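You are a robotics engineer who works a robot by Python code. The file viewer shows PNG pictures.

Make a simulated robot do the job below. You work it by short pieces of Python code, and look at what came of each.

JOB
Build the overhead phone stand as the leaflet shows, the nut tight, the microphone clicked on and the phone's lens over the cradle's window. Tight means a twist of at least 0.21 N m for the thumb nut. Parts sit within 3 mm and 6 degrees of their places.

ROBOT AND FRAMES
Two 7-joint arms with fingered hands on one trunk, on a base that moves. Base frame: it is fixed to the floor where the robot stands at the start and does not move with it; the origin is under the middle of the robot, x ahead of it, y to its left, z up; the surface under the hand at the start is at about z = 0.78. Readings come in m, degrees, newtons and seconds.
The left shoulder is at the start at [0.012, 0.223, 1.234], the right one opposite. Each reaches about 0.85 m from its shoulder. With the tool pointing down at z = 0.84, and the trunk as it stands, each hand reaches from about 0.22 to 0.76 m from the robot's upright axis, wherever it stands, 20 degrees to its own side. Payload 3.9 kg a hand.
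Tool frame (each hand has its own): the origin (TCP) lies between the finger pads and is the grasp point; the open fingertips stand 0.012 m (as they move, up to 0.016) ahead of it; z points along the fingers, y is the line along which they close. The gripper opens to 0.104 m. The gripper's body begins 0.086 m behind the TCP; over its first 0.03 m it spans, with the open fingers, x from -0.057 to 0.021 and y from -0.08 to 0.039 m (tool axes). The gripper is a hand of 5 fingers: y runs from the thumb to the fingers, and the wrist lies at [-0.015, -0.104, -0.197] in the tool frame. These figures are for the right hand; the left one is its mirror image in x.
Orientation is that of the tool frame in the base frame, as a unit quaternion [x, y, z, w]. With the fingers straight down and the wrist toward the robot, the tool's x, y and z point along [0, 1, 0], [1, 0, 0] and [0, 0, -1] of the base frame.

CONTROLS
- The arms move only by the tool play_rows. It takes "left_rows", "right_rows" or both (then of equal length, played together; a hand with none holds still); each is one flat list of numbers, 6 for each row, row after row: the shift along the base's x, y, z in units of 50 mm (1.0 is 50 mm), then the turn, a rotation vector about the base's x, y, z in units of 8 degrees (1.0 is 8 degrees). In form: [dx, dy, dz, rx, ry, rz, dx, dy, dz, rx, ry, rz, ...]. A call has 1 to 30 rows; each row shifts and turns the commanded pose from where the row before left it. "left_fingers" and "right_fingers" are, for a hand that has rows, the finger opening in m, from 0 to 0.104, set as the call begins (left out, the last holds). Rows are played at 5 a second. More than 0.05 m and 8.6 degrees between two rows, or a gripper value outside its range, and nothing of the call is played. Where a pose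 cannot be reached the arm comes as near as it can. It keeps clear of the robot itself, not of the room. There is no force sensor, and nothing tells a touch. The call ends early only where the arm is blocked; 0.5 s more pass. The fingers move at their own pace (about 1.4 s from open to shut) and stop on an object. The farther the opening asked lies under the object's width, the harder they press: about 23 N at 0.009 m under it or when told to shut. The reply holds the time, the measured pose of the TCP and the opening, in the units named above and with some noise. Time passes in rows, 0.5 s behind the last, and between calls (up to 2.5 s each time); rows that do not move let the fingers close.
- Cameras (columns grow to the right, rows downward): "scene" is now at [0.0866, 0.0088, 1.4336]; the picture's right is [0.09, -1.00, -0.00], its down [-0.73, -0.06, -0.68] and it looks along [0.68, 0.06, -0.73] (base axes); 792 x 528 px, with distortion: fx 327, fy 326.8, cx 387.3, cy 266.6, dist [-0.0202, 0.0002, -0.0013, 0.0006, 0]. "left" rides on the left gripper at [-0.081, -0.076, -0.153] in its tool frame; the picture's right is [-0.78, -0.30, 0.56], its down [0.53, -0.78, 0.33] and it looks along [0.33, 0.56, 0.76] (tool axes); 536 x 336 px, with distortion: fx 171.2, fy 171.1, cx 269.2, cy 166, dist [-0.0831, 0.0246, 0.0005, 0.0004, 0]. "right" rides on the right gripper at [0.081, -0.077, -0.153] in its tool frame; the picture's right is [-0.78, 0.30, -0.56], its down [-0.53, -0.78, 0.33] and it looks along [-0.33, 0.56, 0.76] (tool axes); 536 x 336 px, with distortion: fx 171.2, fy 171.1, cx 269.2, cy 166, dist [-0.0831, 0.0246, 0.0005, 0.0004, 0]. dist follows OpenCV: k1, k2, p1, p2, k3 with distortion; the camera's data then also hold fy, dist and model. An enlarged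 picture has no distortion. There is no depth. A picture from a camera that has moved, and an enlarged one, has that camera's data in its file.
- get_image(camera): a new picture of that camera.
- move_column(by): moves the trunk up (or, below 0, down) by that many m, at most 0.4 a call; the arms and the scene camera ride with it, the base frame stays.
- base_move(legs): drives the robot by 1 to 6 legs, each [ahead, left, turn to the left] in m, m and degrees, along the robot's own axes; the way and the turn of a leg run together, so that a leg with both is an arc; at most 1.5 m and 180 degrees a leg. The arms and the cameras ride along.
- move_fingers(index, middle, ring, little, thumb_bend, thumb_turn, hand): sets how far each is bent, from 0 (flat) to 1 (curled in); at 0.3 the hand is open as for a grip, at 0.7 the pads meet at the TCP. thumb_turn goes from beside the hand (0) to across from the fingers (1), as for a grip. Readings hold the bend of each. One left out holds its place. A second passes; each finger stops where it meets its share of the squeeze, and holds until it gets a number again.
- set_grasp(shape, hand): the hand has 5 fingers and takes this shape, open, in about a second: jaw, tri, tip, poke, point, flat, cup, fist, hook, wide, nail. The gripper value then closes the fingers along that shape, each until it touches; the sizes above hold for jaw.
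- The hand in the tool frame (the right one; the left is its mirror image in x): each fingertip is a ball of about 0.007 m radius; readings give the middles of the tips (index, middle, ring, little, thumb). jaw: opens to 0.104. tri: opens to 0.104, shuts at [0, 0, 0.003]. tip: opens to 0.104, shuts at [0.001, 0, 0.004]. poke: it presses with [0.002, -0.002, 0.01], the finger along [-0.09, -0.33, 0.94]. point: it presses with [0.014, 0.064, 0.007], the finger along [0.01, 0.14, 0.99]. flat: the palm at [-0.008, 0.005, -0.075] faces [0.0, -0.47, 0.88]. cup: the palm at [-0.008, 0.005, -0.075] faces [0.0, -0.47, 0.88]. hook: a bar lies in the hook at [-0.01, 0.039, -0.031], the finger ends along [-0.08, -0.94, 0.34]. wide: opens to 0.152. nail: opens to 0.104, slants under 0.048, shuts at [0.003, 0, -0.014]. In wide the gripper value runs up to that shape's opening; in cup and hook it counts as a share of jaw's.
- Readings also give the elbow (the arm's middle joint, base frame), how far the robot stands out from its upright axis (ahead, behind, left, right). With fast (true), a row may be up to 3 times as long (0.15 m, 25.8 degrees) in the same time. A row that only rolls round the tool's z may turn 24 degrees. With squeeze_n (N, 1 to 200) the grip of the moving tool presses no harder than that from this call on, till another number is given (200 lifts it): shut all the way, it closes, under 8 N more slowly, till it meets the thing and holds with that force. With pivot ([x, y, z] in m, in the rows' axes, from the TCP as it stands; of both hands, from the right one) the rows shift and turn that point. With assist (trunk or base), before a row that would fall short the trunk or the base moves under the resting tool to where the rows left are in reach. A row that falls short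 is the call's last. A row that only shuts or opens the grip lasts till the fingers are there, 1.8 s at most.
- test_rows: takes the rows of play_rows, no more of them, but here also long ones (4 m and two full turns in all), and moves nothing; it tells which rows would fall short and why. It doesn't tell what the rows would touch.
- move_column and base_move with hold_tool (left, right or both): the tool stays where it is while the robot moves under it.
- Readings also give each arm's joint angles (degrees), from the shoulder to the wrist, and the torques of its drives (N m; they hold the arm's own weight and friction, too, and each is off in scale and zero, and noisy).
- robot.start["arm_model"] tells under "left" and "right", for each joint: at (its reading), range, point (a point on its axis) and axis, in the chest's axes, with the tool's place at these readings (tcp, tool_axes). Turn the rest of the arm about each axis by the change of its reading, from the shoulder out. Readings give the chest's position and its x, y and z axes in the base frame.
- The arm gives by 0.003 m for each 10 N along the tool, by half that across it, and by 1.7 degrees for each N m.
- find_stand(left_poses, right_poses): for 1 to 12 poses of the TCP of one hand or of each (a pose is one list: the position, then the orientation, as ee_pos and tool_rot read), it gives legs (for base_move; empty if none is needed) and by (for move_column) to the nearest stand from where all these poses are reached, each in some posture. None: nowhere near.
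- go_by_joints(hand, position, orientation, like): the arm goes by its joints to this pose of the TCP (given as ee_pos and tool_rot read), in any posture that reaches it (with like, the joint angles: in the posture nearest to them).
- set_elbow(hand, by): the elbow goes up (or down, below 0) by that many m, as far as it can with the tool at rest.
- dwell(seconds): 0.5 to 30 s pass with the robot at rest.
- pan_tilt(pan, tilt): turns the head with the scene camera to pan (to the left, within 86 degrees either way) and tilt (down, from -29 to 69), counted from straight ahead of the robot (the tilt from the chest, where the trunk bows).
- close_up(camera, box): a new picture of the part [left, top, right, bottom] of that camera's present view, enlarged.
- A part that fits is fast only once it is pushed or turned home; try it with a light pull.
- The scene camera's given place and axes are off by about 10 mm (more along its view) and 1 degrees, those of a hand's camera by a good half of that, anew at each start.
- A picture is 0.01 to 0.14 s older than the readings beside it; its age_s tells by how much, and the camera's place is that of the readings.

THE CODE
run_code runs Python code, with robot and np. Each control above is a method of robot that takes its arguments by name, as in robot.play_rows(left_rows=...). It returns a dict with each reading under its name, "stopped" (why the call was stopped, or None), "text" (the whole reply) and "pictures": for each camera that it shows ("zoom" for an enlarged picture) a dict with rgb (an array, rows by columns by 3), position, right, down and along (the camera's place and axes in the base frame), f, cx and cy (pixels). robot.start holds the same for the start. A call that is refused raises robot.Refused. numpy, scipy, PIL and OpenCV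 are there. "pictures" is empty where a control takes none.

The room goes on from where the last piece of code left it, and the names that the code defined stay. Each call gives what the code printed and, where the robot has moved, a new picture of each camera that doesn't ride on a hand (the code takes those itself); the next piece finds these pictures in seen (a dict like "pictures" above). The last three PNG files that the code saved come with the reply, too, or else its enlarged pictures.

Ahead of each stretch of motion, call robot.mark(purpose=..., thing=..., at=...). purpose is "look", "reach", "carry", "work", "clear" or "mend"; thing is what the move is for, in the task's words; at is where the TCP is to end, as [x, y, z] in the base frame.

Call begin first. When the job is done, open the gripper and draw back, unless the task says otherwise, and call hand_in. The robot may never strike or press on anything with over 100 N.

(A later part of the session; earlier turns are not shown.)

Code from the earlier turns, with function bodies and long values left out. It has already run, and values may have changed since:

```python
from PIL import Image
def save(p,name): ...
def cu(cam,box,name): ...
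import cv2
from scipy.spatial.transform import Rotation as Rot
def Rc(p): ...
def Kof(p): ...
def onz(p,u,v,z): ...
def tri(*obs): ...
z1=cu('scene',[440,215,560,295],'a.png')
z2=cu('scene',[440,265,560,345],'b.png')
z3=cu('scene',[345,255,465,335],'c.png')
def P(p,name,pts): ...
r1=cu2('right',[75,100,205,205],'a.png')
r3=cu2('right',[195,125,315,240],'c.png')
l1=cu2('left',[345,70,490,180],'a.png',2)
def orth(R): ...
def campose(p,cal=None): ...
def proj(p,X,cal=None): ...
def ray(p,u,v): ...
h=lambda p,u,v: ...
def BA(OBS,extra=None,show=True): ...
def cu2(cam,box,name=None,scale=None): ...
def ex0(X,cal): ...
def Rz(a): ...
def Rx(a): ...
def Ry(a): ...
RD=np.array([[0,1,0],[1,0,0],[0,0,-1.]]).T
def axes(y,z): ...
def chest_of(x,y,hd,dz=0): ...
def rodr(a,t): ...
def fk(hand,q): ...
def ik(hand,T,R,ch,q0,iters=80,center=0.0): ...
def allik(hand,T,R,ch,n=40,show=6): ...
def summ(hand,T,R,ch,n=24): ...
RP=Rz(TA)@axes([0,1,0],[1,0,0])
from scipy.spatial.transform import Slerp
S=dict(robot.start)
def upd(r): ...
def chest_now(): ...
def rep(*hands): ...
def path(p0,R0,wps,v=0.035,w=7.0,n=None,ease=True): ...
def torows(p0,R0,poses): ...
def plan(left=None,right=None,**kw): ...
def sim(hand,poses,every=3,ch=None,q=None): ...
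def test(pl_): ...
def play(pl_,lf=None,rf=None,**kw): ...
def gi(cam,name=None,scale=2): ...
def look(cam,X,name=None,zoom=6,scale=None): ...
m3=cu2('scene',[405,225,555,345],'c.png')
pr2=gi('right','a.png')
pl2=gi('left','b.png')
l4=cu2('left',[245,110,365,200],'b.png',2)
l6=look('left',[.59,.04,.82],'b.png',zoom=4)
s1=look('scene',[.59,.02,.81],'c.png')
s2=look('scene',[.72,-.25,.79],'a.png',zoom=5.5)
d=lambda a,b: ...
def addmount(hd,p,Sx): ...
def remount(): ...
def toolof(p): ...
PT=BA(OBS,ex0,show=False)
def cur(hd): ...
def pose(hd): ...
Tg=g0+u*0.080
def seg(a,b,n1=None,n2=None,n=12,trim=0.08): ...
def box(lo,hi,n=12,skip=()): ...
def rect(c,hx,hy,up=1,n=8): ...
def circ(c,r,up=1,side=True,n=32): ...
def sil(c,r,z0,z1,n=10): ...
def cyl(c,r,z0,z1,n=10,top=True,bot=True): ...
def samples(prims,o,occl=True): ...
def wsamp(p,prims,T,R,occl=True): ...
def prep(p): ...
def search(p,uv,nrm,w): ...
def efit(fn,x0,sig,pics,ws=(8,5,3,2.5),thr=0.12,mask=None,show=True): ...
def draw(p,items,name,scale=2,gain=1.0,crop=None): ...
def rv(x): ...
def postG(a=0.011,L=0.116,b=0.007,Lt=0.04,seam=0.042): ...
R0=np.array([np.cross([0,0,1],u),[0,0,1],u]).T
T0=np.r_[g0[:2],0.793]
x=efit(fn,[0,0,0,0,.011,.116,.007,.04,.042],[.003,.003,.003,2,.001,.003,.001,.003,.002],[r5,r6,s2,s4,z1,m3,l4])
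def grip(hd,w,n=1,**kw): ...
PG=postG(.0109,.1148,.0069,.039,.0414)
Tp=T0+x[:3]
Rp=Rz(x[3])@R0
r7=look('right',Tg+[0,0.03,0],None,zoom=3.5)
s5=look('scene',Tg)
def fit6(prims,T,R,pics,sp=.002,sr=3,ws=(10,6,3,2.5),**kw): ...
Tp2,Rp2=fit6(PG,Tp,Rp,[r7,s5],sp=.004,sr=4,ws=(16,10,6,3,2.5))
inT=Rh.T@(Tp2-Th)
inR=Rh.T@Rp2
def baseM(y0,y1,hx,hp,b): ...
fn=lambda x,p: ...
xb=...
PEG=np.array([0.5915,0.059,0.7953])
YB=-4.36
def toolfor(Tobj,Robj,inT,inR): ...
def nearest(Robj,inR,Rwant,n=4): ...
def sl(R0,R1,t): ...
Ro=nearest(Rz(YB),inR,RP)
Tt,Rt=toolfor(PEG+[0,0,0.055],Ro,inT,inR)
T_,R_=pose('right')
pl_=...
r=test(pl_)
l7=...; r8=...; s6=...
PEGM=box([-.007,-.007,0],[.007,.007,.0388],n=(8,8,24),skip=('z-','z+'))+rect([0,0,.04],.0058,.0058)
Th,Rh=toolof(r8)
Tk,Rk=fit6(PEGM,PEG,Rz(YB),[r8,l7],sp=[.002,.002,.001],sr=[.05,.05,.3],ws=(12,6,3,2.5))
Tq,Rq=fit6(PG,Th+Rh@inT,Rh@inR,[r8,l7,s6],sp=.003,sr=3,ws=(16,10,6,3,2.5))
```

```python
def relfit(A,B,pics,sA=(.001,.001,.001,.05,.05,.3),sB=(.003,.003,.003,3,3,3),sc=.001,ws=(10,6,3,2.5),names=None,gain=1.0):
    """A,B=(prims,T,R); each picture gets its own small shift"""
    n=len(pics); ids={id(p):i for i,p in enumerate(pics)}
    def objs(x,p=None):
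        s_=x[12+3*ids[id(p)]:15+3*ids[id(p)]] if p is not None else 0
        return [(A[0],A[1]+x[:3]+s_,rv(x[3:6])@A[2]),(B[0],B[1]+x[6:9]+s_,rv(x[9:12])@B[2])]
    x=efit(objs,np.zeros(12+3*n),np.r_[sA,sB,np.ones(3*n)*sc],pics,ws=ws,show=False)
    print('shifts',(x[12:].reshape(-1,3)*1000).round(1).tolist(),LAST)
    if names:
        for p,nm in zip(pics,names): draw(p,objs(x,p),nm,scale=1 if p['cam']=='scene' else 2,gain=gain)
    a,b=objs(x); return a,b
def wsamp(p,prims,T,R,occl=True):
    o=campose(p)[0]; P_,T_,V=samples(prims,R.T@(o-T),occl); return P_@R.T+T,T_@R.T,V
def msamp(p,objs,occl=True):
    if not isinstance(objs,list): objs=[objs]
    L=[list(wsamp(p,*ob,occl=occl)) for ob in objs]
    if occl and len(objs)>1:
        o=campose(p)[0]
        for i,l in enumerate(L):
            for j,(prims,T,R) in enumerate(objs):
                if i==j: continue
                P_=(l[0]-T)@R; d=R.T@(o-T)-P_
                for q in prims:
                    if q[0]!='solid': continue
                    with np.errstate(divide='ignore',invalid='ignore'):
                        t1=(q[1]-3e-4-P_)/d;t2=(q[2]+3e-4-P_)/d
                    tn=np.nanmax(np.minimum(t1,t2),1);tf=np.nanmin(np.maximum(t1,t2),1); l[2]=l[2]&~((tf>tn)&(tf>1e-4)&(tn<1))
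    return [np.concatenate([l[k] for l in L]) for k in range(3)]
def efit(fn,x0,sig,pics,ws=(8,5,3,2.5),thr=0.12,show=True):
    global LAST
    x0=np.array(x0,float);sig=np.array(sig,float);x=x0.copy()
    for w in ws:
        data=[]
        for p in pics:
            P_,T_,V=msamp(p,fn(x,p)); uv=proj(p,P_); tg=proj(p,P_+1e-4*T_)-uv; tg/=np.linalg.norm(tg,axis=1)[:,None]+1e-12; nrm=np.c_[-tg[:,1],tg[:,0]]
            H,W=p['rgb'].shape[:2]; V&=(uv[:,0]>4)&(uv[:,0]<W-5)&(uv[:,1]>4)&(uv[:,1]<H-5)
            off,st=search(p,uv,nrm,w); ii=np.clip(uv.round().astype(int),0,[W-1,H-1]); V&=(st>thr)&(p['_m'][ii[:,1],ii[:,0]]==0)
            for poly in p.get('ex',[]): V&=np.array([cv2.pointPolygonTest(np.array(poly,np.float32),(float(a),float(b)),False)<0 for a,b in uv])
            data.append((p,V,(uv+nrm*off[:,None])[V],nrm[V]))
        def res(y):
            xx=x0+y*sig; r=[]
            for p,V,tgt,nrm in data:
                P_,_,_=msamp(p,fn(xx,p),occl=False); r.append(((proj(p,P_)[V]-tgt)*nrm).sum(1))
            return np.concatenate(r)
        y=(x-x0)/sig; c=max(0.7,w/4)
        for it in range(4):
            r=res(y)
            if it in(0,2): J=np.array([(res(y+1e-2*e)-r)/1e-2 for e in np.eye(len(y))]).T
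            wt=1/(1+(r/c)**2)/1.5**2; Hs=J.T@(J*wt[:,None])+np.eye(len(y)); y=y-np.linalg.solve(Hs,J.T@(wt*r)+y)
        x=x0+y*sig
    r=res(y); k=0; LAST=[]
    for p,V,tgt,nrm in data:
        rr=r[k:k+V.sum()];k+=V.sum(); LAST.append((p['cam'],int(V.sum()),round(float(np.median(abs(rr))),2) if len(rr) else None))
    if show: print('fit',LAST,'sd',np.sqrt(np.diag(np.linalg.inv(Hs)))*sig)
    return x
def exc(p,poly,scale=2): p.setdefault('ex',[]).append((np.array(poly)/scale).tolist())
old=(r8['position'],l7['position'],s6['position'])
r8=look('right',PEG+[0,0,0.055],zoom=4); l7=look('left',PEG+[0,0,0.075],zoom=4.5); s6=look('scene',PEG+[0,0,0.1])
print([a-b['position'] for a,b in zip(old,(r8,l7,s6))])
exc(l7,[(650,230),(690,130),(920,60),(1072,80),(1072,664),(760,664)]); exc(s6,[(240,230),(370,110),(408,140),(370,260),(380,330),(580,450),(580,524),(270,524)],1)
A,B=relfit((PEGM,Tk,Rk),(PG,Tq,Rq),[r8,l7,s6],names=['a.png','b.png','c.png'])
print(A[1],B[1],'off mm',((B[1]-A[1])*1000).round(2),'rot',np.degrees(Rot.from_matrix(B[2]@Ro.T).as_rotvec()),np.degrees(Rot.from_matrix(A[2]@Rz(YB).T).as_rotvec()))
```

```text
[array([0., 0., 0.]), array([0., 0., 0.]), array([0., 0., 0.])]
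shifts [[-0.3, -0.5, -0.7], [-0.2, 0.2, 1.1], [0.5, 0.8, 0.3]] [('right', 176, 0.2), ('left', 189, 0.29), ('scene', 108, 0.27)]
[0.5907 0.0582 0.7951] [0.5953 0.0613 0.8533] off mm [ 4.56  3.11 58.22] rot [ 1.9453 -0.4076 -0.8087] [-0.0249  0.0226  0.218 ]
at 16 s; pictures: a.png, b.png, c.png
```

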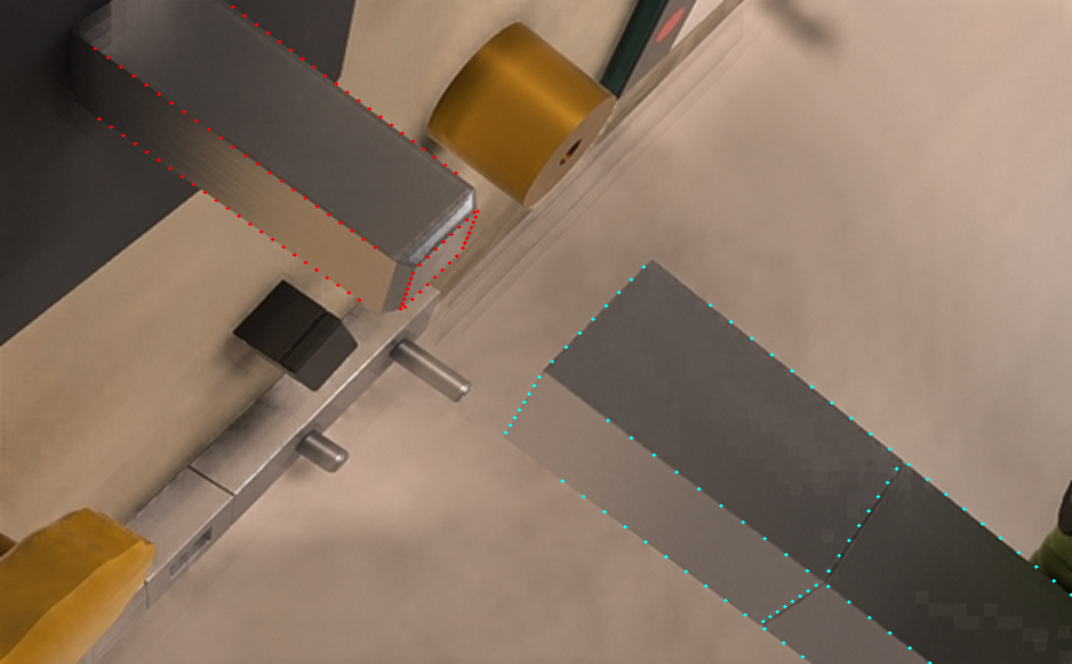

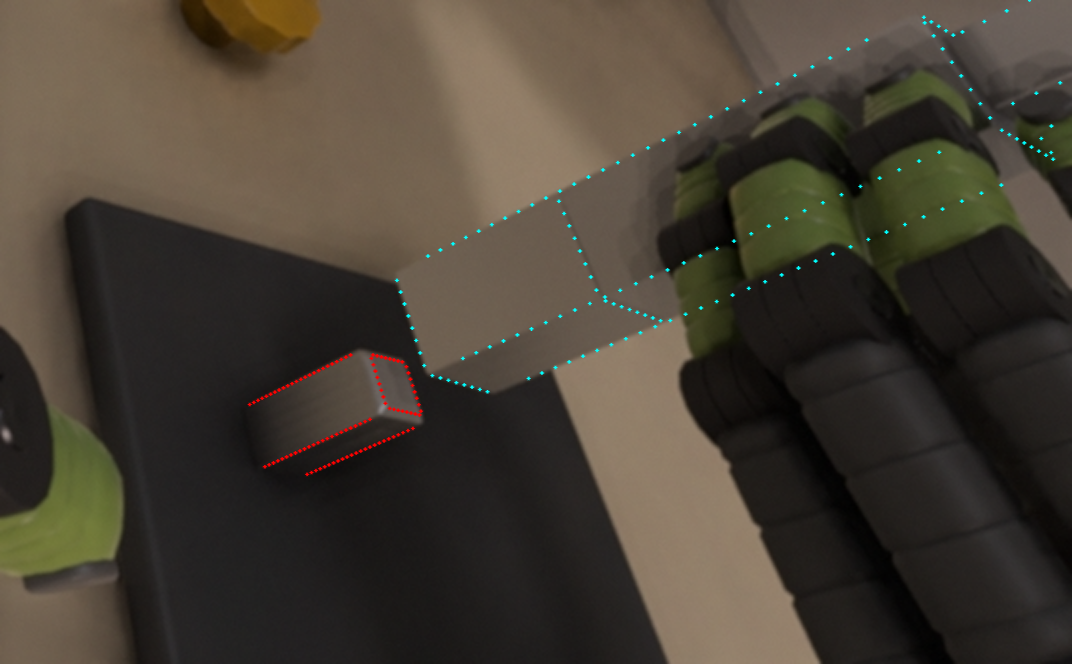

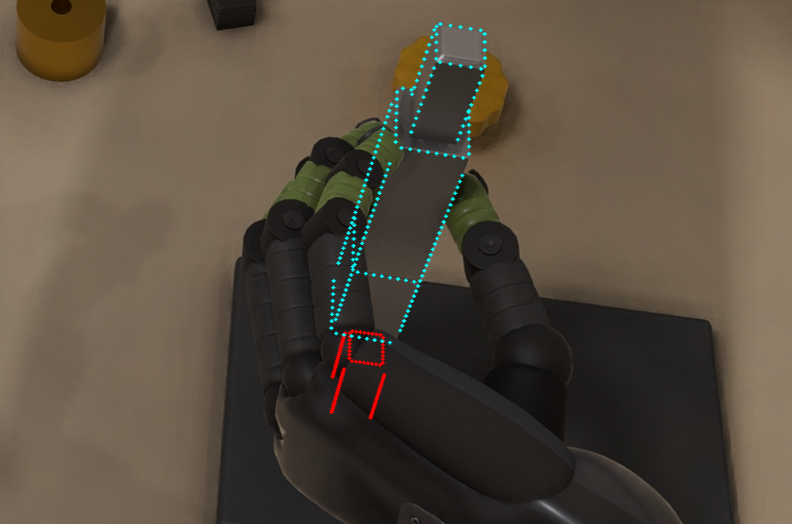

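```python
def objto(hd,B,Tn,Rn):
    Th,Rh=pose(hd); iT=Rh.T@(B[1]-Th); iR=Rh.T@B[2]; return toolfor(np.array(Tn),Rn,iT,iR),(iT,iR)
def held(hd,prims,io):
    Th,Rh=pose(hd); return (prims,Th+Rh@io[0],Rh@io[1])
def off(A,B,Rwant):
    print('A',A[1],'off mm',((B[1]-A[1])*1000).round(2),'rot',np.degrees(Rot.from_matrix(B[2]@Rwant.T).as_rotvec()).round(2))
Ro=Rz(0.15)@Ro
tg,io=objto('right',B,A[1]+[0,0,0.0435],Ro)
robot.mark(purpose='carry',thing='lower post',at=tg[0].tolist())
play(plan(right=[tg],n=3)); rep('right')
r8=look('right',PEG+[0,0,0.05],zoom=4); l7=look('left',PEG+[0,0,0.06],zoom=4.5); s6=look('scene',PEG+[0,0,0.1])
A,B=relfit(A,held('right',PG,io),[r8,l7,s6],sB=(.002,.002,.002,1,1,1),names=['a.png','b.png','c.png'],ws=(6,4,3,2.5)); off(A,B,Ro)
```

```text
right [0.5864 0.0617 0.9169] y [ 0.057  0.991 -0.124] z [ 0.998 -0.059 -0.013] open 0.0146 q [-8.4, 35.2, -36.3, 121.4, -40.3, -13.5, -32.9] elb [0.1635, -0.2373, 0.9615]
t 16.8 stopped None base [0.1786, 0.162, -0.2] out [0.489, 0.337, 0.384, 0.48]
shifts [[-0.4, -0.4, -1.4], [-0.2, -0.5, 1.5], [0.9, 0.7, 0.1]] [('right', 162, 0.16), ('left', 190, 0.39), ('scene', 176, 0.46)]
A [0.591  0.058  0.7951] off mm [ 0.01  0.94 41.48] rot [-0.44  0.46 -0.1 ]
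at 17 s; pictures: scene, a.png, b.png, c.png
```

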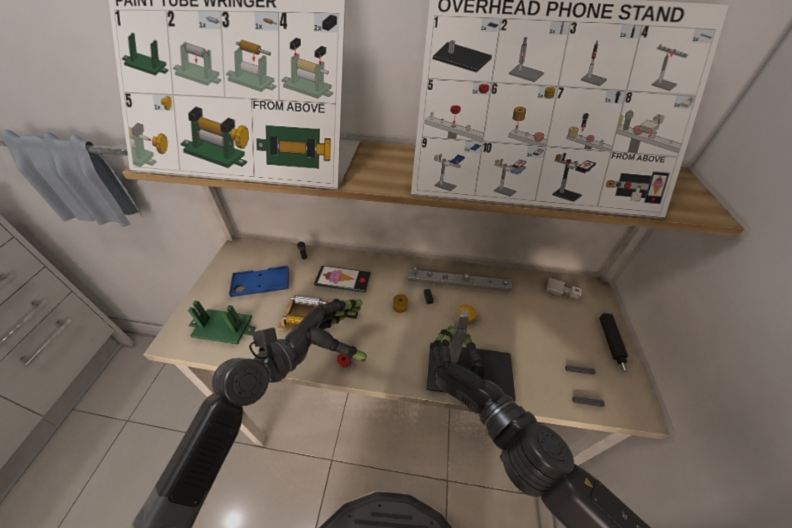

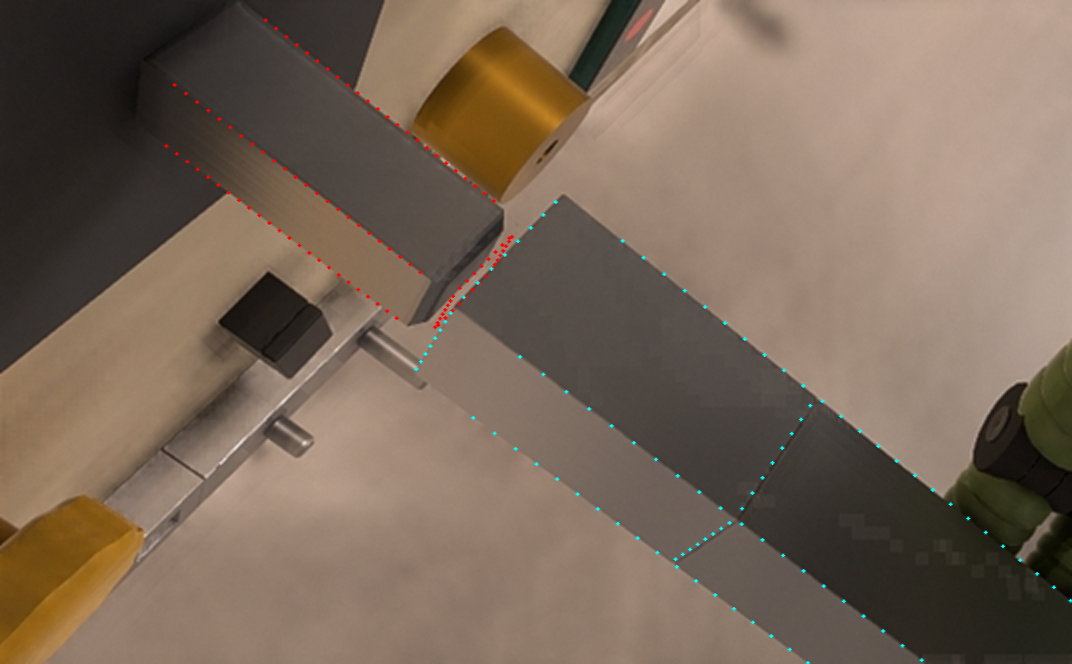

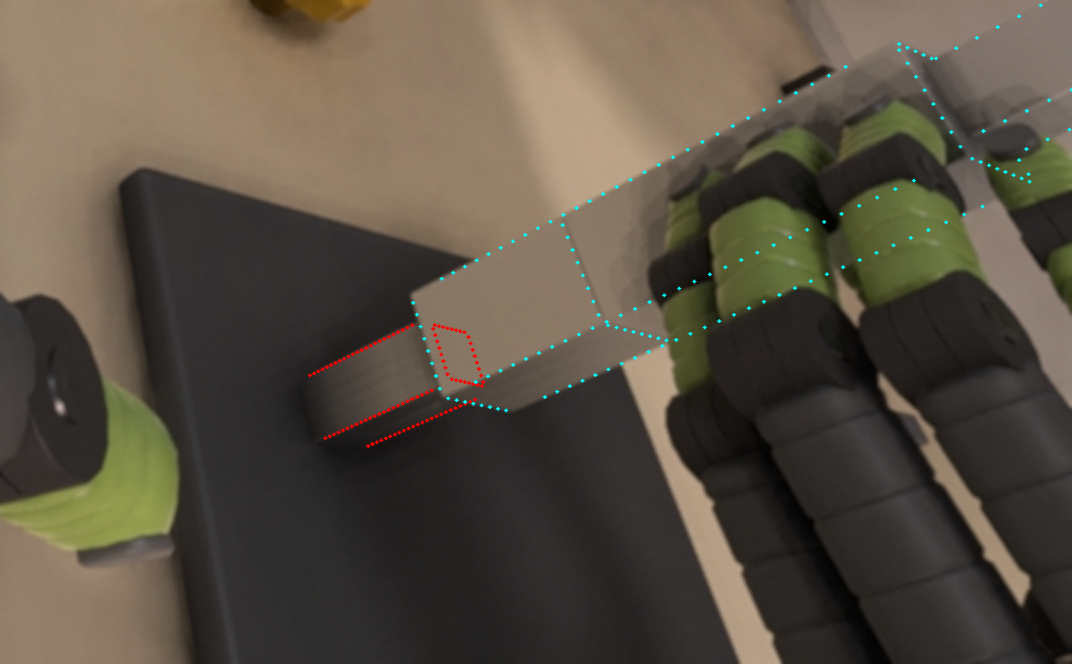

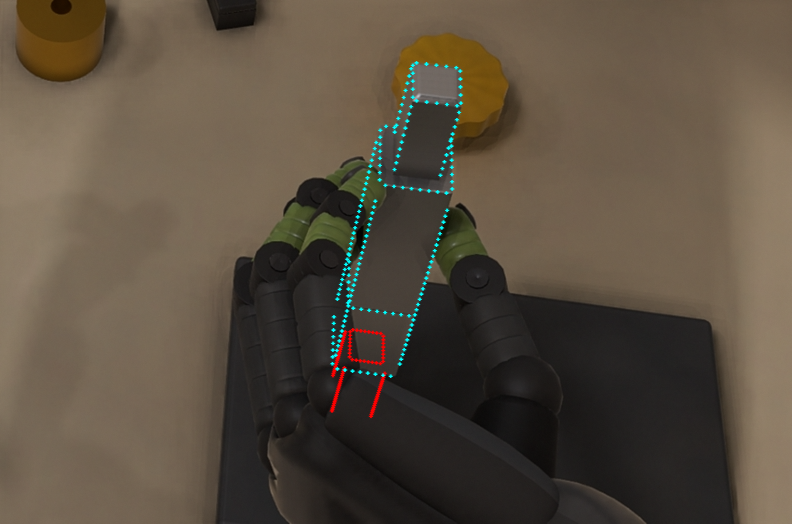

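```python
def step(hd,ds,**kw):
    rows=[]
    for d_ in ds:
        d_=list(d_)+[0]*(6-len(d_)); rows+=[d_[0]/50,d_[1]/50,d_[2]/50,d_[3]/8,d_[4]/8,d_[5]/8]
    r=upd(robot.play_rows(**{hd+'_rows':[float(a) for a in rows]},**kw))
    if r['stopped']: print('STOPPED',r['stopped'])
    return r
_,io=objto('right',B,A[1],Ro)
T_,_=pose('right'); print(S['right_joint torques'])
robot.mark(purpose='carry',thing='lower post',at=(T_+[0,-0.001,-0.043]).tolist())
step('right',[(0,-0.8,-1),(0,0,-3),(0,0,-4),(0,0,-5)]); rep('right'); print(S['right_joint torques'])
r8=look('right',PEG+[0,0,0.04],zoom=4); l7=look('left',PEG+[0,0,0.05],zoom=4.5)
PEGM=box([-.007,-.007,0],[.007,.007,.0388],n=(8,8,24),skip=('z-','z+'))
H=held('right',PG,io)
A,B=relfit(A,H,[r8,l7],sA=(.001,.001,.0001,.05,.05,.3),sB=(.002,.002,.002,1,1,1),names=['a.png','b.png'],ws=(8,4,3,2.5)); off(A,B,Ro); print('slip',(B[1]-H[1])*1000)
```

```text
[3.67, 2.73, 1.89, 9.59, -0.09, 0.18, -0.17]
right [0.587  0.0607 0.9065] y [ 0.055  0.991 -0.122] z [ 0.998 -0.057 -0.015] open 0.0146 q [-10.3, 33.3, -34.2, 119.0, -42.2, -10.2, -32.6] elb [0.1574, -0.2301, 0.9538]
t 18.0 stopped None base [0.1786, 0.162, -0.2] out [0.488, 0.337, 0.384, 0.47]
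[3.66, 2.95, 2.61, 9.45, -0.11, 0.11, -0.22]
shifts [[0.4, 0.1, -0.7], [-0.5, 0.2, 0.5]] [('right', 145, 0.18), ('left', 169, 0.38)]
A [0.591  0.0583 0.7951] off mm [-0.16 -0.19 30.44] rot [ 0.03  0.49 -0.14]
slip [-0.6499 -0.1032 -0.6363]
at 18 s; pictures: scene, a.png, b.png
```

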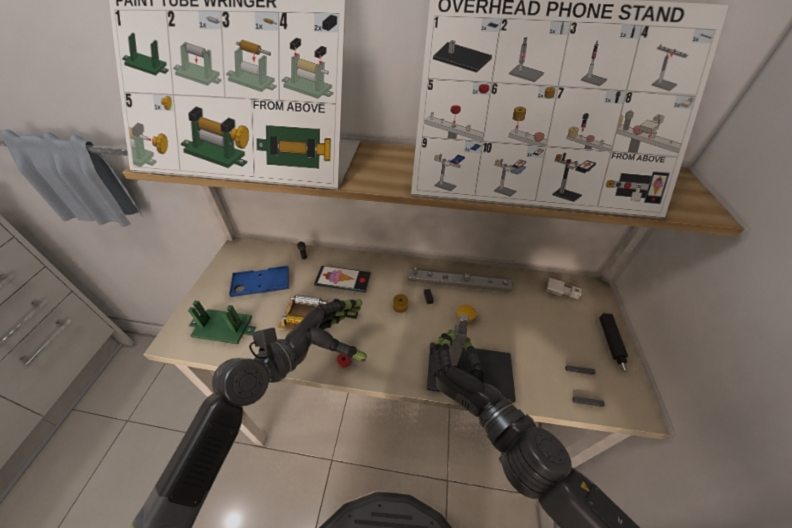

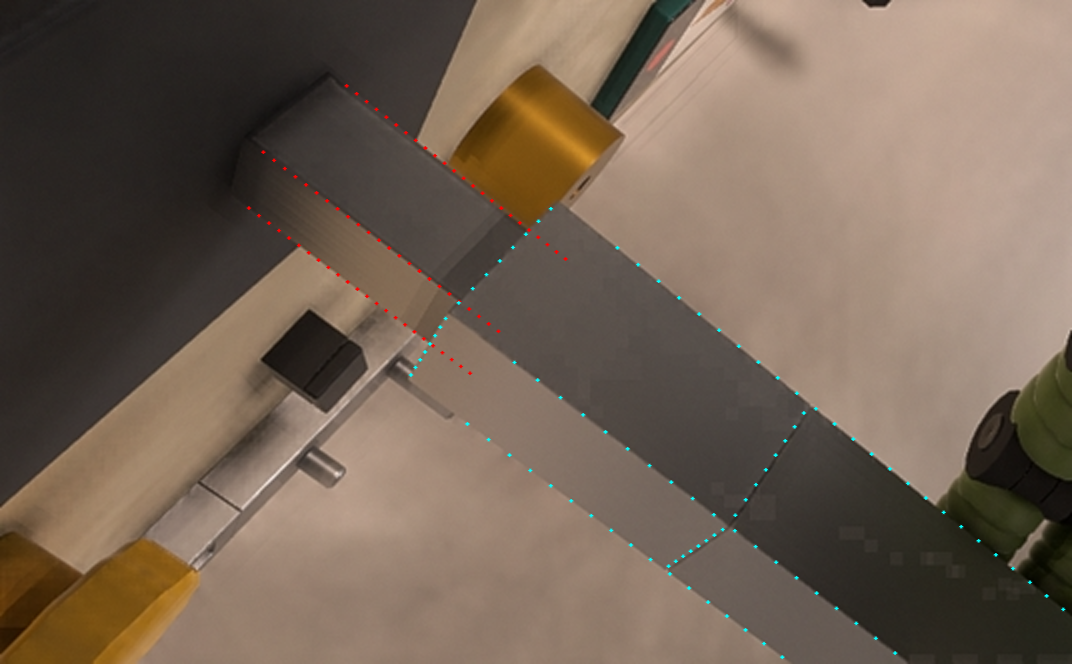

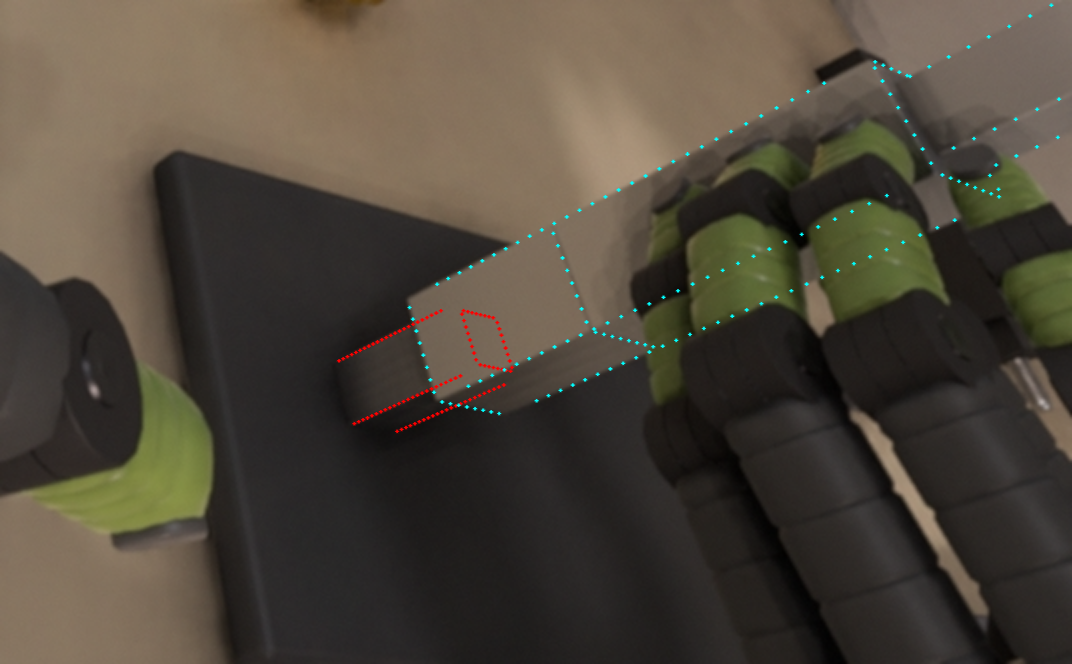

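```python
T_,R_=pose('right'); sim('right',[(T_-[0,0,0.005*i],R_) for i in range(1,8)],2)
step('right',[(0,0,-5),(0,0,-7),(0,0,-7),(0,0,-7),(0,0,-4),(0,0,-2.5),(0,0,-1.5)]); rep('right'); print(S['right_joint torques'])
r8=look('right',PEG+[0,0,0.03],zoom=4); l7=look('left',PEG+[0,0,0.04],zoom=4.5)
H=held('right',PG,io); 
T2,R2=fit6(PG,H[1],H[2],[r8,l7],ws=(10,6,3,2.5)); print(T2,np.degrees(Rot.from_matrix(R2@Ro.T).as_rotvec()))
draw(r8,[(PG,T2,R2)],'a.png',gain=1.5);draw(l7,[],'b.png',gain=1.5)
```

```text
0 [0.587 0.061 0.902] [-10.  33. -34. 118. -42. -10. -33.] err 0.0001 elbow [ 0.16 -0.23  0.95] wrist [ 0.38 -0.03  0.93]
2 [0.587 0.061 0.892] [-11.  31. -33. 116. -44.  -7. -33.] err 0.0002 elbow [ 0.15 -0.22  0.95] wrist [ 0.38 -0.03  0.92]
4 [0.587 0.061 0.882] [-12.  29. -31. 114. -45.  -5. -33.] err 0.0002 elbow [ 0.14 -0.21  0.95] wrist [ 0.38 -0.03  0.91]
6 [0.587 0.061 0.872] [-13.  27. -30. 112. -46.  -2. -33.] err 0.0002 elbow [ 0.14 -0.2   0.94] wrist [ 0.38 -0.03  0.9 ]
right [0.5854 0.0613 0.8749] y [ 0.056  0.991 -0.121] z [ 0.998 -0.057 -0.01 ] open 0.0145 q [-13.9, 26.9, -29.3, 112.8, -46.3, -2.0, -33.6] elb [0.1364, -0.2002, 0.9405]
t 19.5 stopped None base [0.1786, 0.162, -0.2] out [0.488, 0.338, 0.384, 0.437]
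[1.94, 2.22, 1.51, 5.95, 0.21, -0.31, -0.02]
fit [('right', 107, 0.18), ('left', 136, 0.69)] sd [0.0001 0.0001 0.0001 0.1131 0.0837 0.2835]
  d [ 0.38 -0.69  0.08] [-0.27 -0.14 -0.13]
[0.5907 0.0581 0.7946] [-0.5198  0.1348 -0.1402]
at 20 s; pictures: scene, a.png, b.png
```

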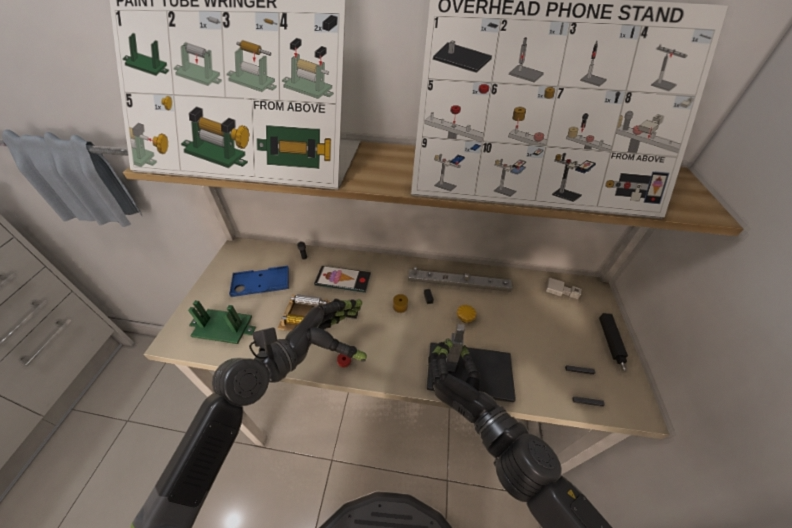

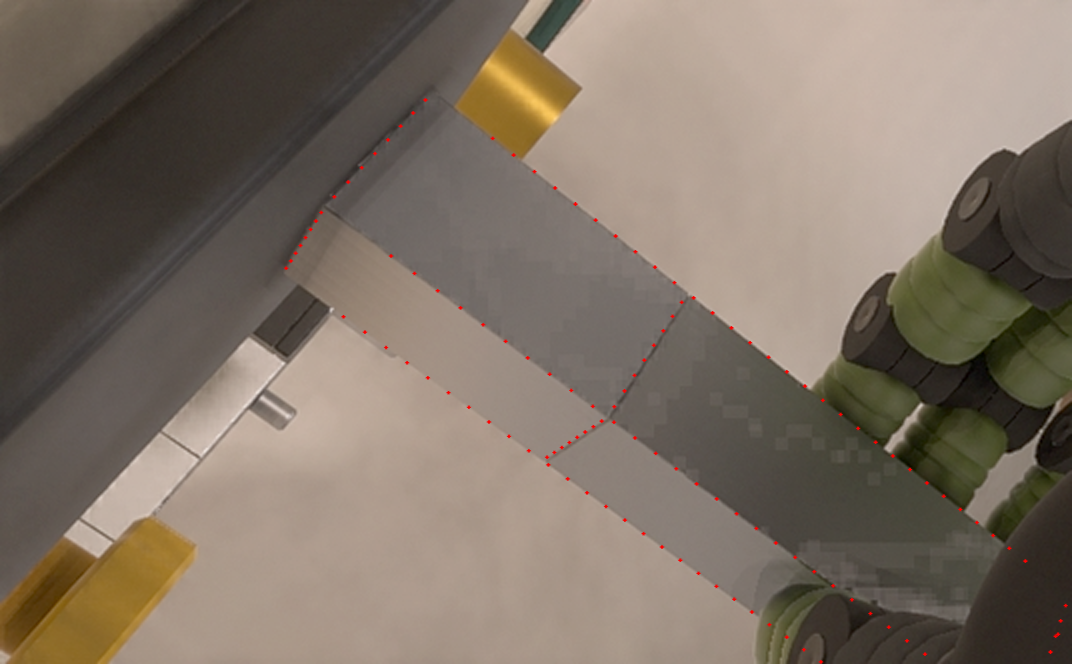

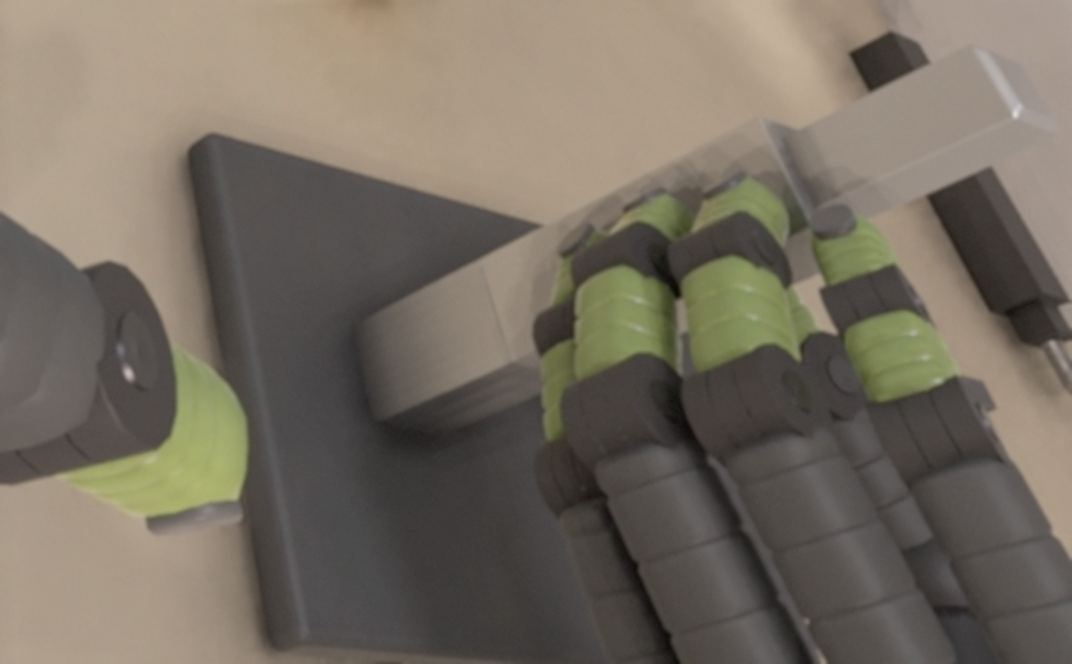

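```python
s7=look('scene',[.69,-.33,.79],'a.png',zoom=5.5)
def postB(a=0.0109,L=0.115,b=0.007,Lt=0.012,r=0.0038,Ls=0.02):
    return box([-a,-a,0],[a,a,L],n=(8,8,30))+box([-b,-b,L],[b,b,L+Lt],n=(5,5,5),skip=('z-',))+sil([0,0],r,L+Lt+0.003,L+Lt+Ls-0.002,6)
ub=PT['B2']-PT['B3'];ub[2]=0;ub/=np.linalg.norm(ub); Rb0=np.array([np.cross([0,0,1],ub),[0,0,1],ub]).T
Tb0=np.r_[PT['B3'][:2],0.7927]+np.cross([0,0,1],ub)*-0.0109; print(ub,Tb0)
fn=lambda x,p:(postB(*x[4:]),Tb0+x[:3],Rz(x[3])@Rb0)
x=efit(fn,[0,0,0,0,.0109,.115,.007,.012,.0038,.02],[.003,.003,.001,2,.0003,.003,.0005,.003,.0005,.0001],[s7,s2,z1,z2,l6,r3]); print(x,Tb0+x[:3])
draw(s7,[fn(x,0)],'a.png',scale=1,gain=1.5); draw(l6,[fn(x,0)],'b.png',gain=1.5)
Tb=Tb0+x[:3];Rb=Rz(x[3])@Rb0; xB=x.copy(); print('stud tip',Rb.T@(PT['stud']-Tb), 'yaw',np.degrees(np.arctan2(Rb[1,2],Rb[0,2])))
print([onz(z1,*a,.782) for a in[(622,152),(660,340),(704,520)]])
l8=look('left',[.65,-.37,.79],'c.png',zoom=5)
```

```text
[-0.9956  0.0942  0.    ] [ 0.7586 -0.3352  0.7927]
fit [('scene', 169, 0.13), ('scene', 162, 0.1), ('scene', 141, 0.25), ('scene', 143, 0.22), ('left', 173, 0.39), ('right', 160, 0.44)] sd [0.0002 0.0001 0.0001 0.048  0.     0.0002 0.0001 0.0001 0.0001 0.0001]
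[-0.0025  0.0022  0.0004  1.0064  0.0108  0.1148  0.0068  0.0124  0.0038  0.02  ] [ 0.7561 -0.333   0.7931]
stud tip [ 0.     -0.0001  0.1454] yaw 175.60076397519833
[array([ 0.8689, -0.3924,  0.782 ]), array([ 0.7446, -0.3803,  0.782 ]), array([ 0.6439, -0.3735,  0.782 ])]
at 20 s; pictures: a.png, b.png, c.png
```

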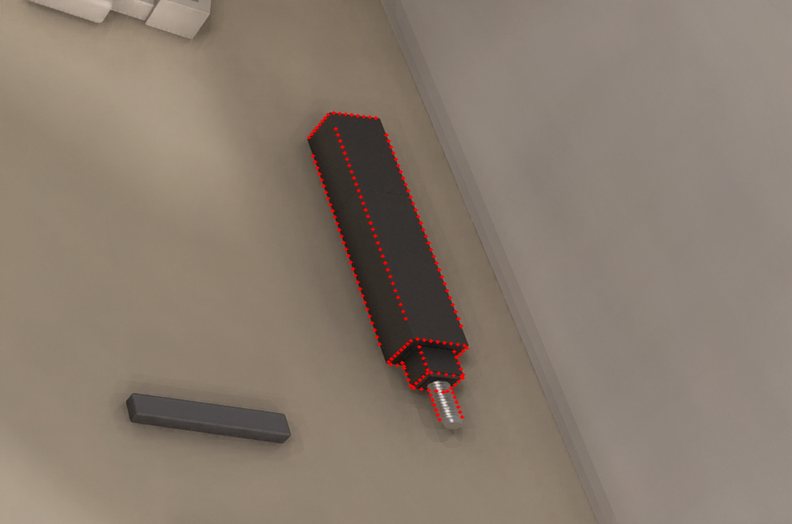

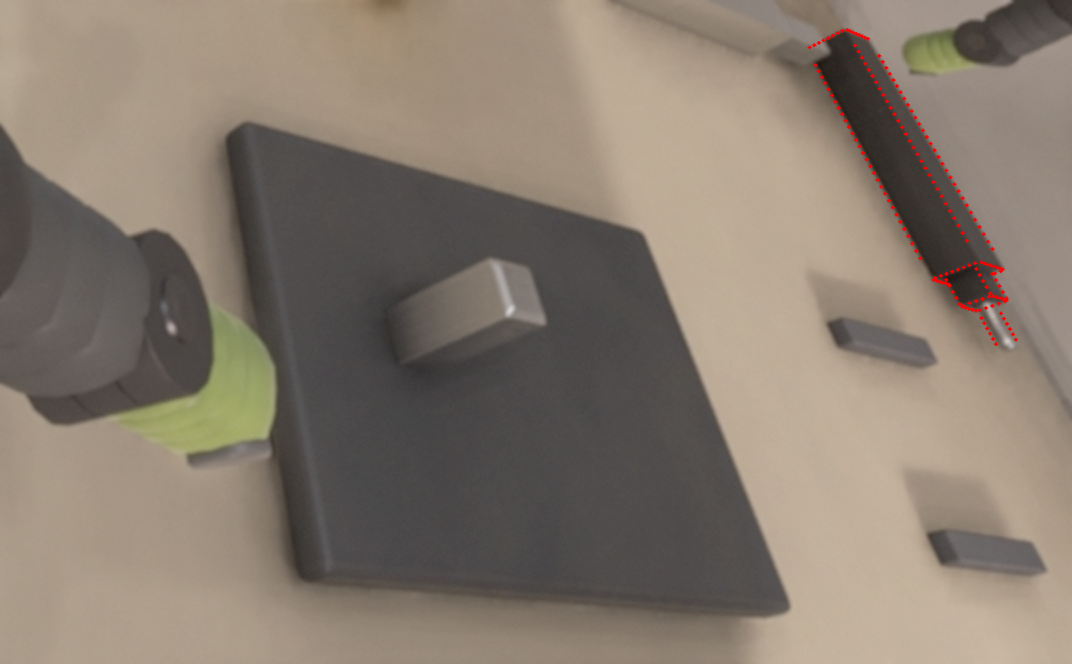

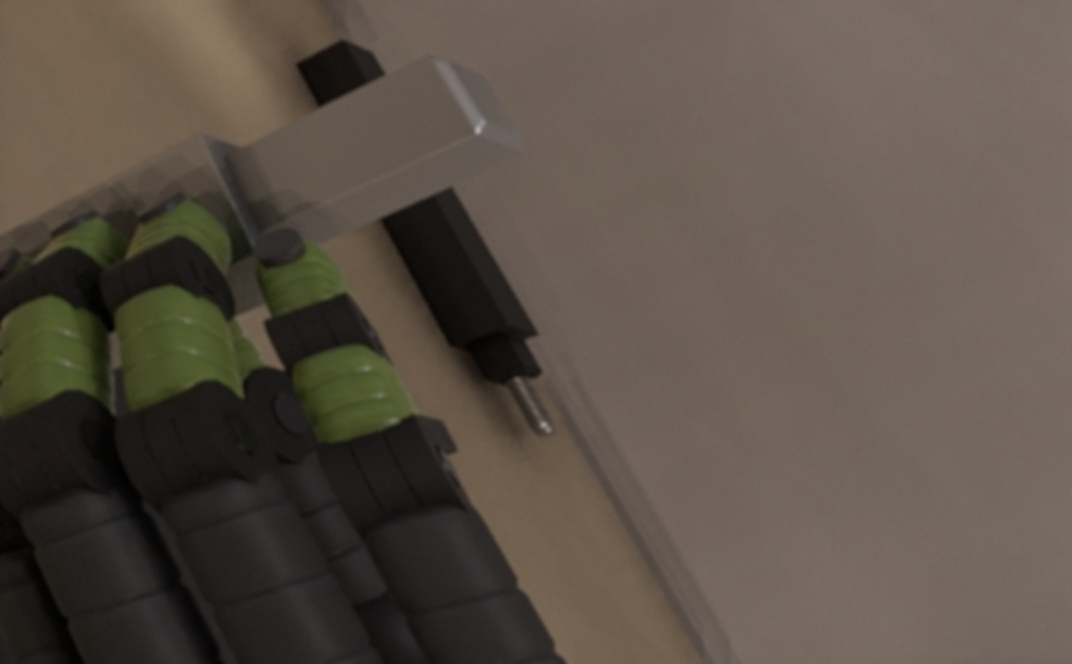

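```python
def onplane(p,u_,v_,X,n):
    o,d=ray(p,u_,v_); return o+d*((X-o)@n)/(d@n)
Th,Rh=pose('right'); s8=look('scene',Th+[-0.04,0.02,0])
im=s8['rgb'].copy(); im=np.clip(255*(im/255.)**(1/1.6),0,255).astype(np.uint8)
for yy,col in((0.04,(255,0,0)),(0.05,(0,255,255))):
    for z in np.arange(-0.12,0.01,0.01):
        a=proj(s8,Th+Rh@[0.006,yy,z]); cv2.circle(im,(int(a[0]),int(a[1])),2,col,-1)
Image.fromarray(im).save('a.png')
Th2,Rh2=toolof(pr2); im=cv2.resize(pl2['rgb'],None,fx=6,fy=6,interpolation=cv2.INTER_CUBIC)
for yy,col in((0.04,(255,0,0)),(0.05,(0,255,255)),(0.06,(255,255,0))):
    for z in np.arange(-0.12,0.01,0.01):
        a=(proj(pl2,Th2+Rh2@[0.006,yy,z])+.5)*6; cv2.circle(im,(int(a[0]),int(a[1])),2,col,-1)
Image.fromarray(im[900:1400,2150:2950]).save('b.png')
print([onz(s7,*a,.782) for a in[(420,100),(510,310),(590,500)]],[onz(s7,*a,.782) for a in[(436,100),(527,310),(610,500)]])
print(tri((s7,510,310),h(l8,620,505)))
```

```text
[array([ 0.7846, -0.3845,  0.782 ]), array([ 0.6728, -0.3771,  0.782 ]), array([ 0.5881, -0.371 ,  0.782 ])] [array([ 0.7852, -0.3921,  0.782 ]), array([ 0.6733, -0.3845,  0.782 ]), array([ 0.5887, -0.3789,  0.782 ])]
(array([ 0.6108, -0.3271,  0.8204]), [0.0324, 0.0324])
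at 20 s; pictures: a.png, b.png
```

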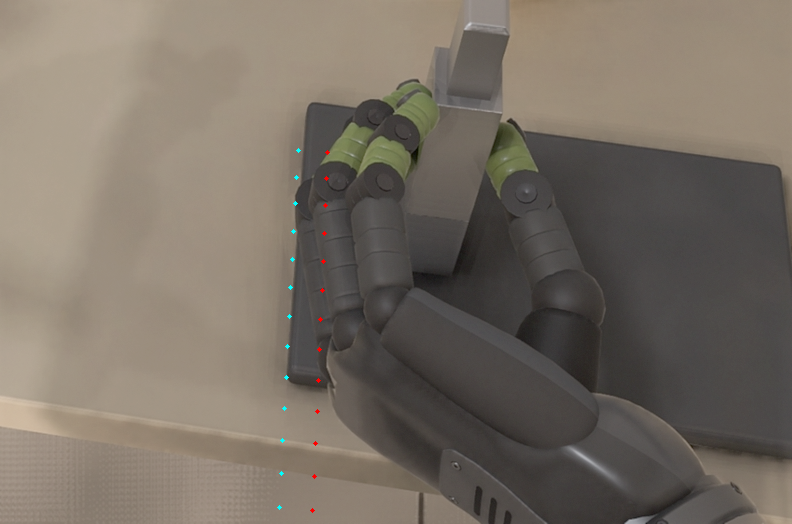

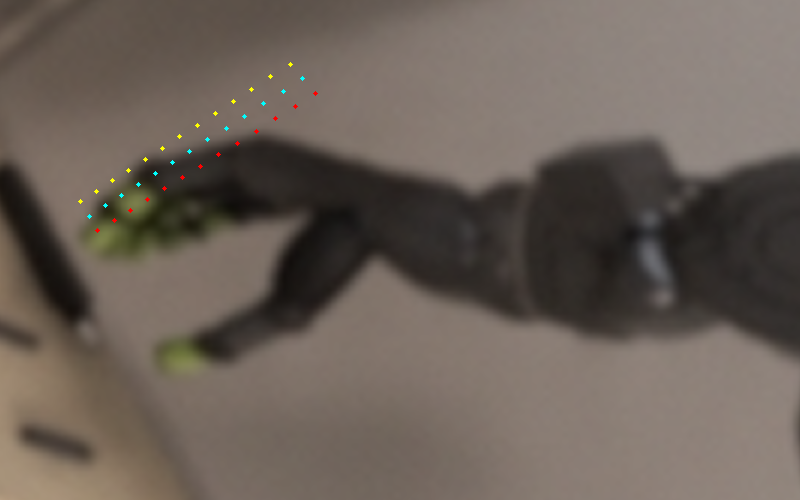

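```python
PB=postB(.0109,.115,.0069,.0124,.0038,.018)
ub=Rb[:,2]; left_=np.cross(ub,[0,0,1])   # toward +y
Rg=Rot.from_rotvec(np.radians(6)*ub).as_matrix()@axes(-left_,[0,0,-1]); print(left_,Rg)
Tg=Tb+ub*0.078+left_*0.0035; Tg[2]=0.7975
T_,R_=pose('right')
Rm=Rz(-20)@RD
wps=[(T_+[-0.04,-0.002,0.03],R_),([0.55,-0.03,0.945],sl(R_,Rm,.35)),([0.61,-0.16,0.92],sl(R_,Rm,.9)),([0.66,-0.26,0.885],Rz(-65)@RD),(Tg+left_*0.015+[0,0,0.055],Rg)]
pl_=plan(right=wps); sim('right',pl_['right'],3); r=test(pl_)
```

```text
[ 0.0767  0.9971 -0.    ] [[ 0.9971 -0.0763 -0.008 ]
 [-0.0767 -0.9916 -0.1042]
 [-0.      0.1045 -0.9945]]
0 [0.568 0.061 0.887] [-16.  29. -30. 117. -46.  -5. -34.] err 0.0 elbow [ 0.12 -0.21  0.95] wrist [ 0.37 -0.03  0.92]
3 [0.546 0.044 0.924] [-22.  28. -28. 128. -42. -16. -31.] err 0.0 elbow [ 0.09 -0.2   0.95] wrist [ 0.33 -0.02  0.96]
6 [ 0.548 -0.002  0.942] [-24.  24. -23. 135. -35. -28. -24.] err 0.0 elbow [ 0.08 -0.19  0.95] wrist [ 0.33 -0.03  1.  ]
9 [ 0.552 -0.044  0.945] [-23.  20. -17. 139. -26. -41. -19.] err 0.0 elbow [ 0.08 -0.17  0.94] wrist [ 0.34 -0.04  1.03]
12 [ 0.566 -0.08   0.94 ] [-16.  14. -10. 139. -17. -56. -14.] err 0.0 elbow [ 0.12 -0.14  0.92] wrist [ 0.38 -0.05  1.05]
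15 [ 0.585 -0.116  0.932] [ -6.   9.  -2. 135.  -9. -72.  -8.] err 0.0 elbow [ 0.17 -0.11  0.91] wrist [ 0.42 -0.07  1.08]
18 [ 0.606 -0.152  0.922] [  5.   6.   8. 127.  -4. -86.  -3.] err 0.0 elbow [ 0.24 -0.1   0.91] wrist [ 0.47 -0.11  1.1 ]
21 [ 0.625 -0.189  0.912] [ 12.   2.  12. 118. -13. -89.   8.] err 0.0 elbow [ 0.28 -0.08  0.92] wrist [ 0.51 -0.13  1.1 ]
24 [ 0.644 -0.227  0.899] [ 19.   0.  16. 107. -25. -89.  21.] err 0.0 elbow [ 0.31 -0.07  0.93] wrist [ 0.56 -0.15  1.09]
27 [ 0.662 -0.263  0.883] [ 27.  -1.  21.  94. -36. -90.  37.] err 0.0 elbow [ 0.35 -0.06  0.95] wrist [ 0.61 -0.17  1.08]
30 [ 0.675 -0.297  0.862] [ 33.   0.  22.  78. -49. -89.  58.] err 0.0 elbow [ 0.38 -0.07  0.97] wrist [ 0.66 -0.18  1.05]
32 [ 0.68  -0.309  0.852] [ 36.   1.  23.  71. -53. -89.  67.] err 0.0 elbow [ 0.4  -0.07  0.98] wrist [ 0.67 -0.18  1.04]
Traceback (most recent call last):
  File "code40", line 9, in <module>
    pl_=plan(right=wps); sim('right',pl_['right'],3); r=test(pl_)
                                                        ~~~~^^^^^
  File "code17", line 48, in test
    r=robot.test_rows(**{k+'_rows':torows(*pose(k),v) for k,v in pl_.items()}); print(r['text']); return r
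Refused: rows must be a list of 6 to 180 entries
at 20 s; pictures: none, as the robot has not moved
```

```python
def test(pl_):
    out={}
    for k,v in pl_.items():
        v2=v if len(v)<=30 else v[1::2]+([v[-1]] if len(v)%2 else [])
        out[k+'_rows']=torows(*pose(k),v2)
    r=robot.test_rows(**out); ok='every row is in reach' in r['text']; print('in reach' if ok else r['text']); return ok
wps=[(T_+[-0.035,-0.003,0.025],R_),([0.555,-0.035,0.925],sl(R_,Rm,.3)),([0.60,-0.17,0.88],sl(R_,Rm,.85)),([0.65,-0.265,0.85],Rz(-62)@RD),(Tg+left_*0.008+[0,0,0.032],Rg)]
pl_=plan(right=wps,w=8); print(len(pl_['right'])); sim('right',pl_['right'],3)
if test(pl_):
    robot.mark(purpose='work',thing='lower post',at=(T_-[0,0,0.001]).tolist())
    step('right',[(0,0,-1.5)]); print(S['right_joint torques'])
    robot.mark(purpose='clear',thing='lower post',at=T_.tolist())
    grip('right',0.042); print(S['right_opening'])
    robot.mark(purpose='reach',thing='upper post',at=wps[-1][0].tolist())
    play(plan(right=wps,w=8)); rep('right')
    r9=look('right',Tb+ub*0.05,'a.png',zoom=3); s9=look('scene',Tg,'b.png'); l9=look('left',Tg+[0,0,0.03],'c.png',zoom=5)
```

```text
29
0 [0.567 0.061 0.887] [-16.  29. -30. 117. -46.  -5. -34.] err 0.0 elbow [ 0.12 -0.21  0.95] wrist [ 0.36 -0.03  0.92]
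3 [0.551 0.028 0.916] [-23.  27. -25. 127. -41. -15. -29.] err 0.0 elbow [ 0.09 -0.2   0.95] wrist [ 0.34 -0.03  0.95]
6 [ 0.555 -0.036  0.925] [-26.  24. -17. 133. -31. -26. -20.] err 0.0 elbow [ 0.07 -0.19  0.95] wrist [ 0.34 -0.05  0.99]
9 [ 0.564 -0.081  0.917] [-22.  20. -11. 135. -21. -41. -13.] err 0.0 elbow [ 0.09 -0.17  0.94] wrist [ 0.36 -0.06  1.01]
12 [ 0.58  -0.123  0.9  ] [-14.  15.  -3. 132. -10. -57.  -7.] err 0.0 elbow [ 0.13 -0.15  0.92] wrist [ 0.4  -0.08  1.03]
15 [ 0.597 -0.163  0.882] [ -4.  12.   6. 125.  -2. -72.  -0.] err 0.0 elbow [ 0.19 -0.13  0.91] wrist [ 0.46 -0.12  1.05]
18 [ 0.616 -0.203  0.87 ] [  5.   6.  11. 116. -12. -79.  11.] err 0.0 elbow [ 0.23 -0.1   0.91] wrist [ 0.5  -0.14  1.05]
21 [ 0.637 -0.242  0.858] [ 15.   2.  17. 104. -24. -83.  25.] err 0.0 elbow [ 0.29 -0.08  0.92] wrist [ 0.55 -0.16  1.05]
24 [ 0.658 -0.279  0.845] [ 25.   0.  21.  89. -37. -85.  43.] err 0.0 elbow [ 0.34 -0.07  0.94] wrist [ 0.61 -0.18  1.04]
27 [ 0.677 -0.311  0.831] [ 34.   2.  23.  70. -51. -86.  66.] err 0.0 elbow [ 0.39 -0.08  0.97] wrist [ 0.67 -0.19  1.02]
28 [ 0.679 -0.316  0.83 ] [ 36.   2.  23.  67. -52. -86.  70.] err 0.0 elbow [ 0.39 -0.08  0.98] wrist [ 0.67 -0.19  1.01]
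in reach
[0.78, 2.53, 1.03, 4.98, 0.27, -0.58, 0.0]
0.0417
right [ 0.6791 -0.3169  0.8281] y [-0.076 -0.992  0.099] z [-0.011 -0.098 -0.995] open 0.0419 q [32.7, 11.5, 8.1, 68.1, -37.1, -93.7, 76.4] elb [0.3823, -0.1297, 0.9753]
t 28.5 stopped None base [0.1786, 0.162, -0.2] out [0.541, 0.336, 0.384, 0.54]
at 29 s; pictures: scene, a.png, b.png, c.png
```

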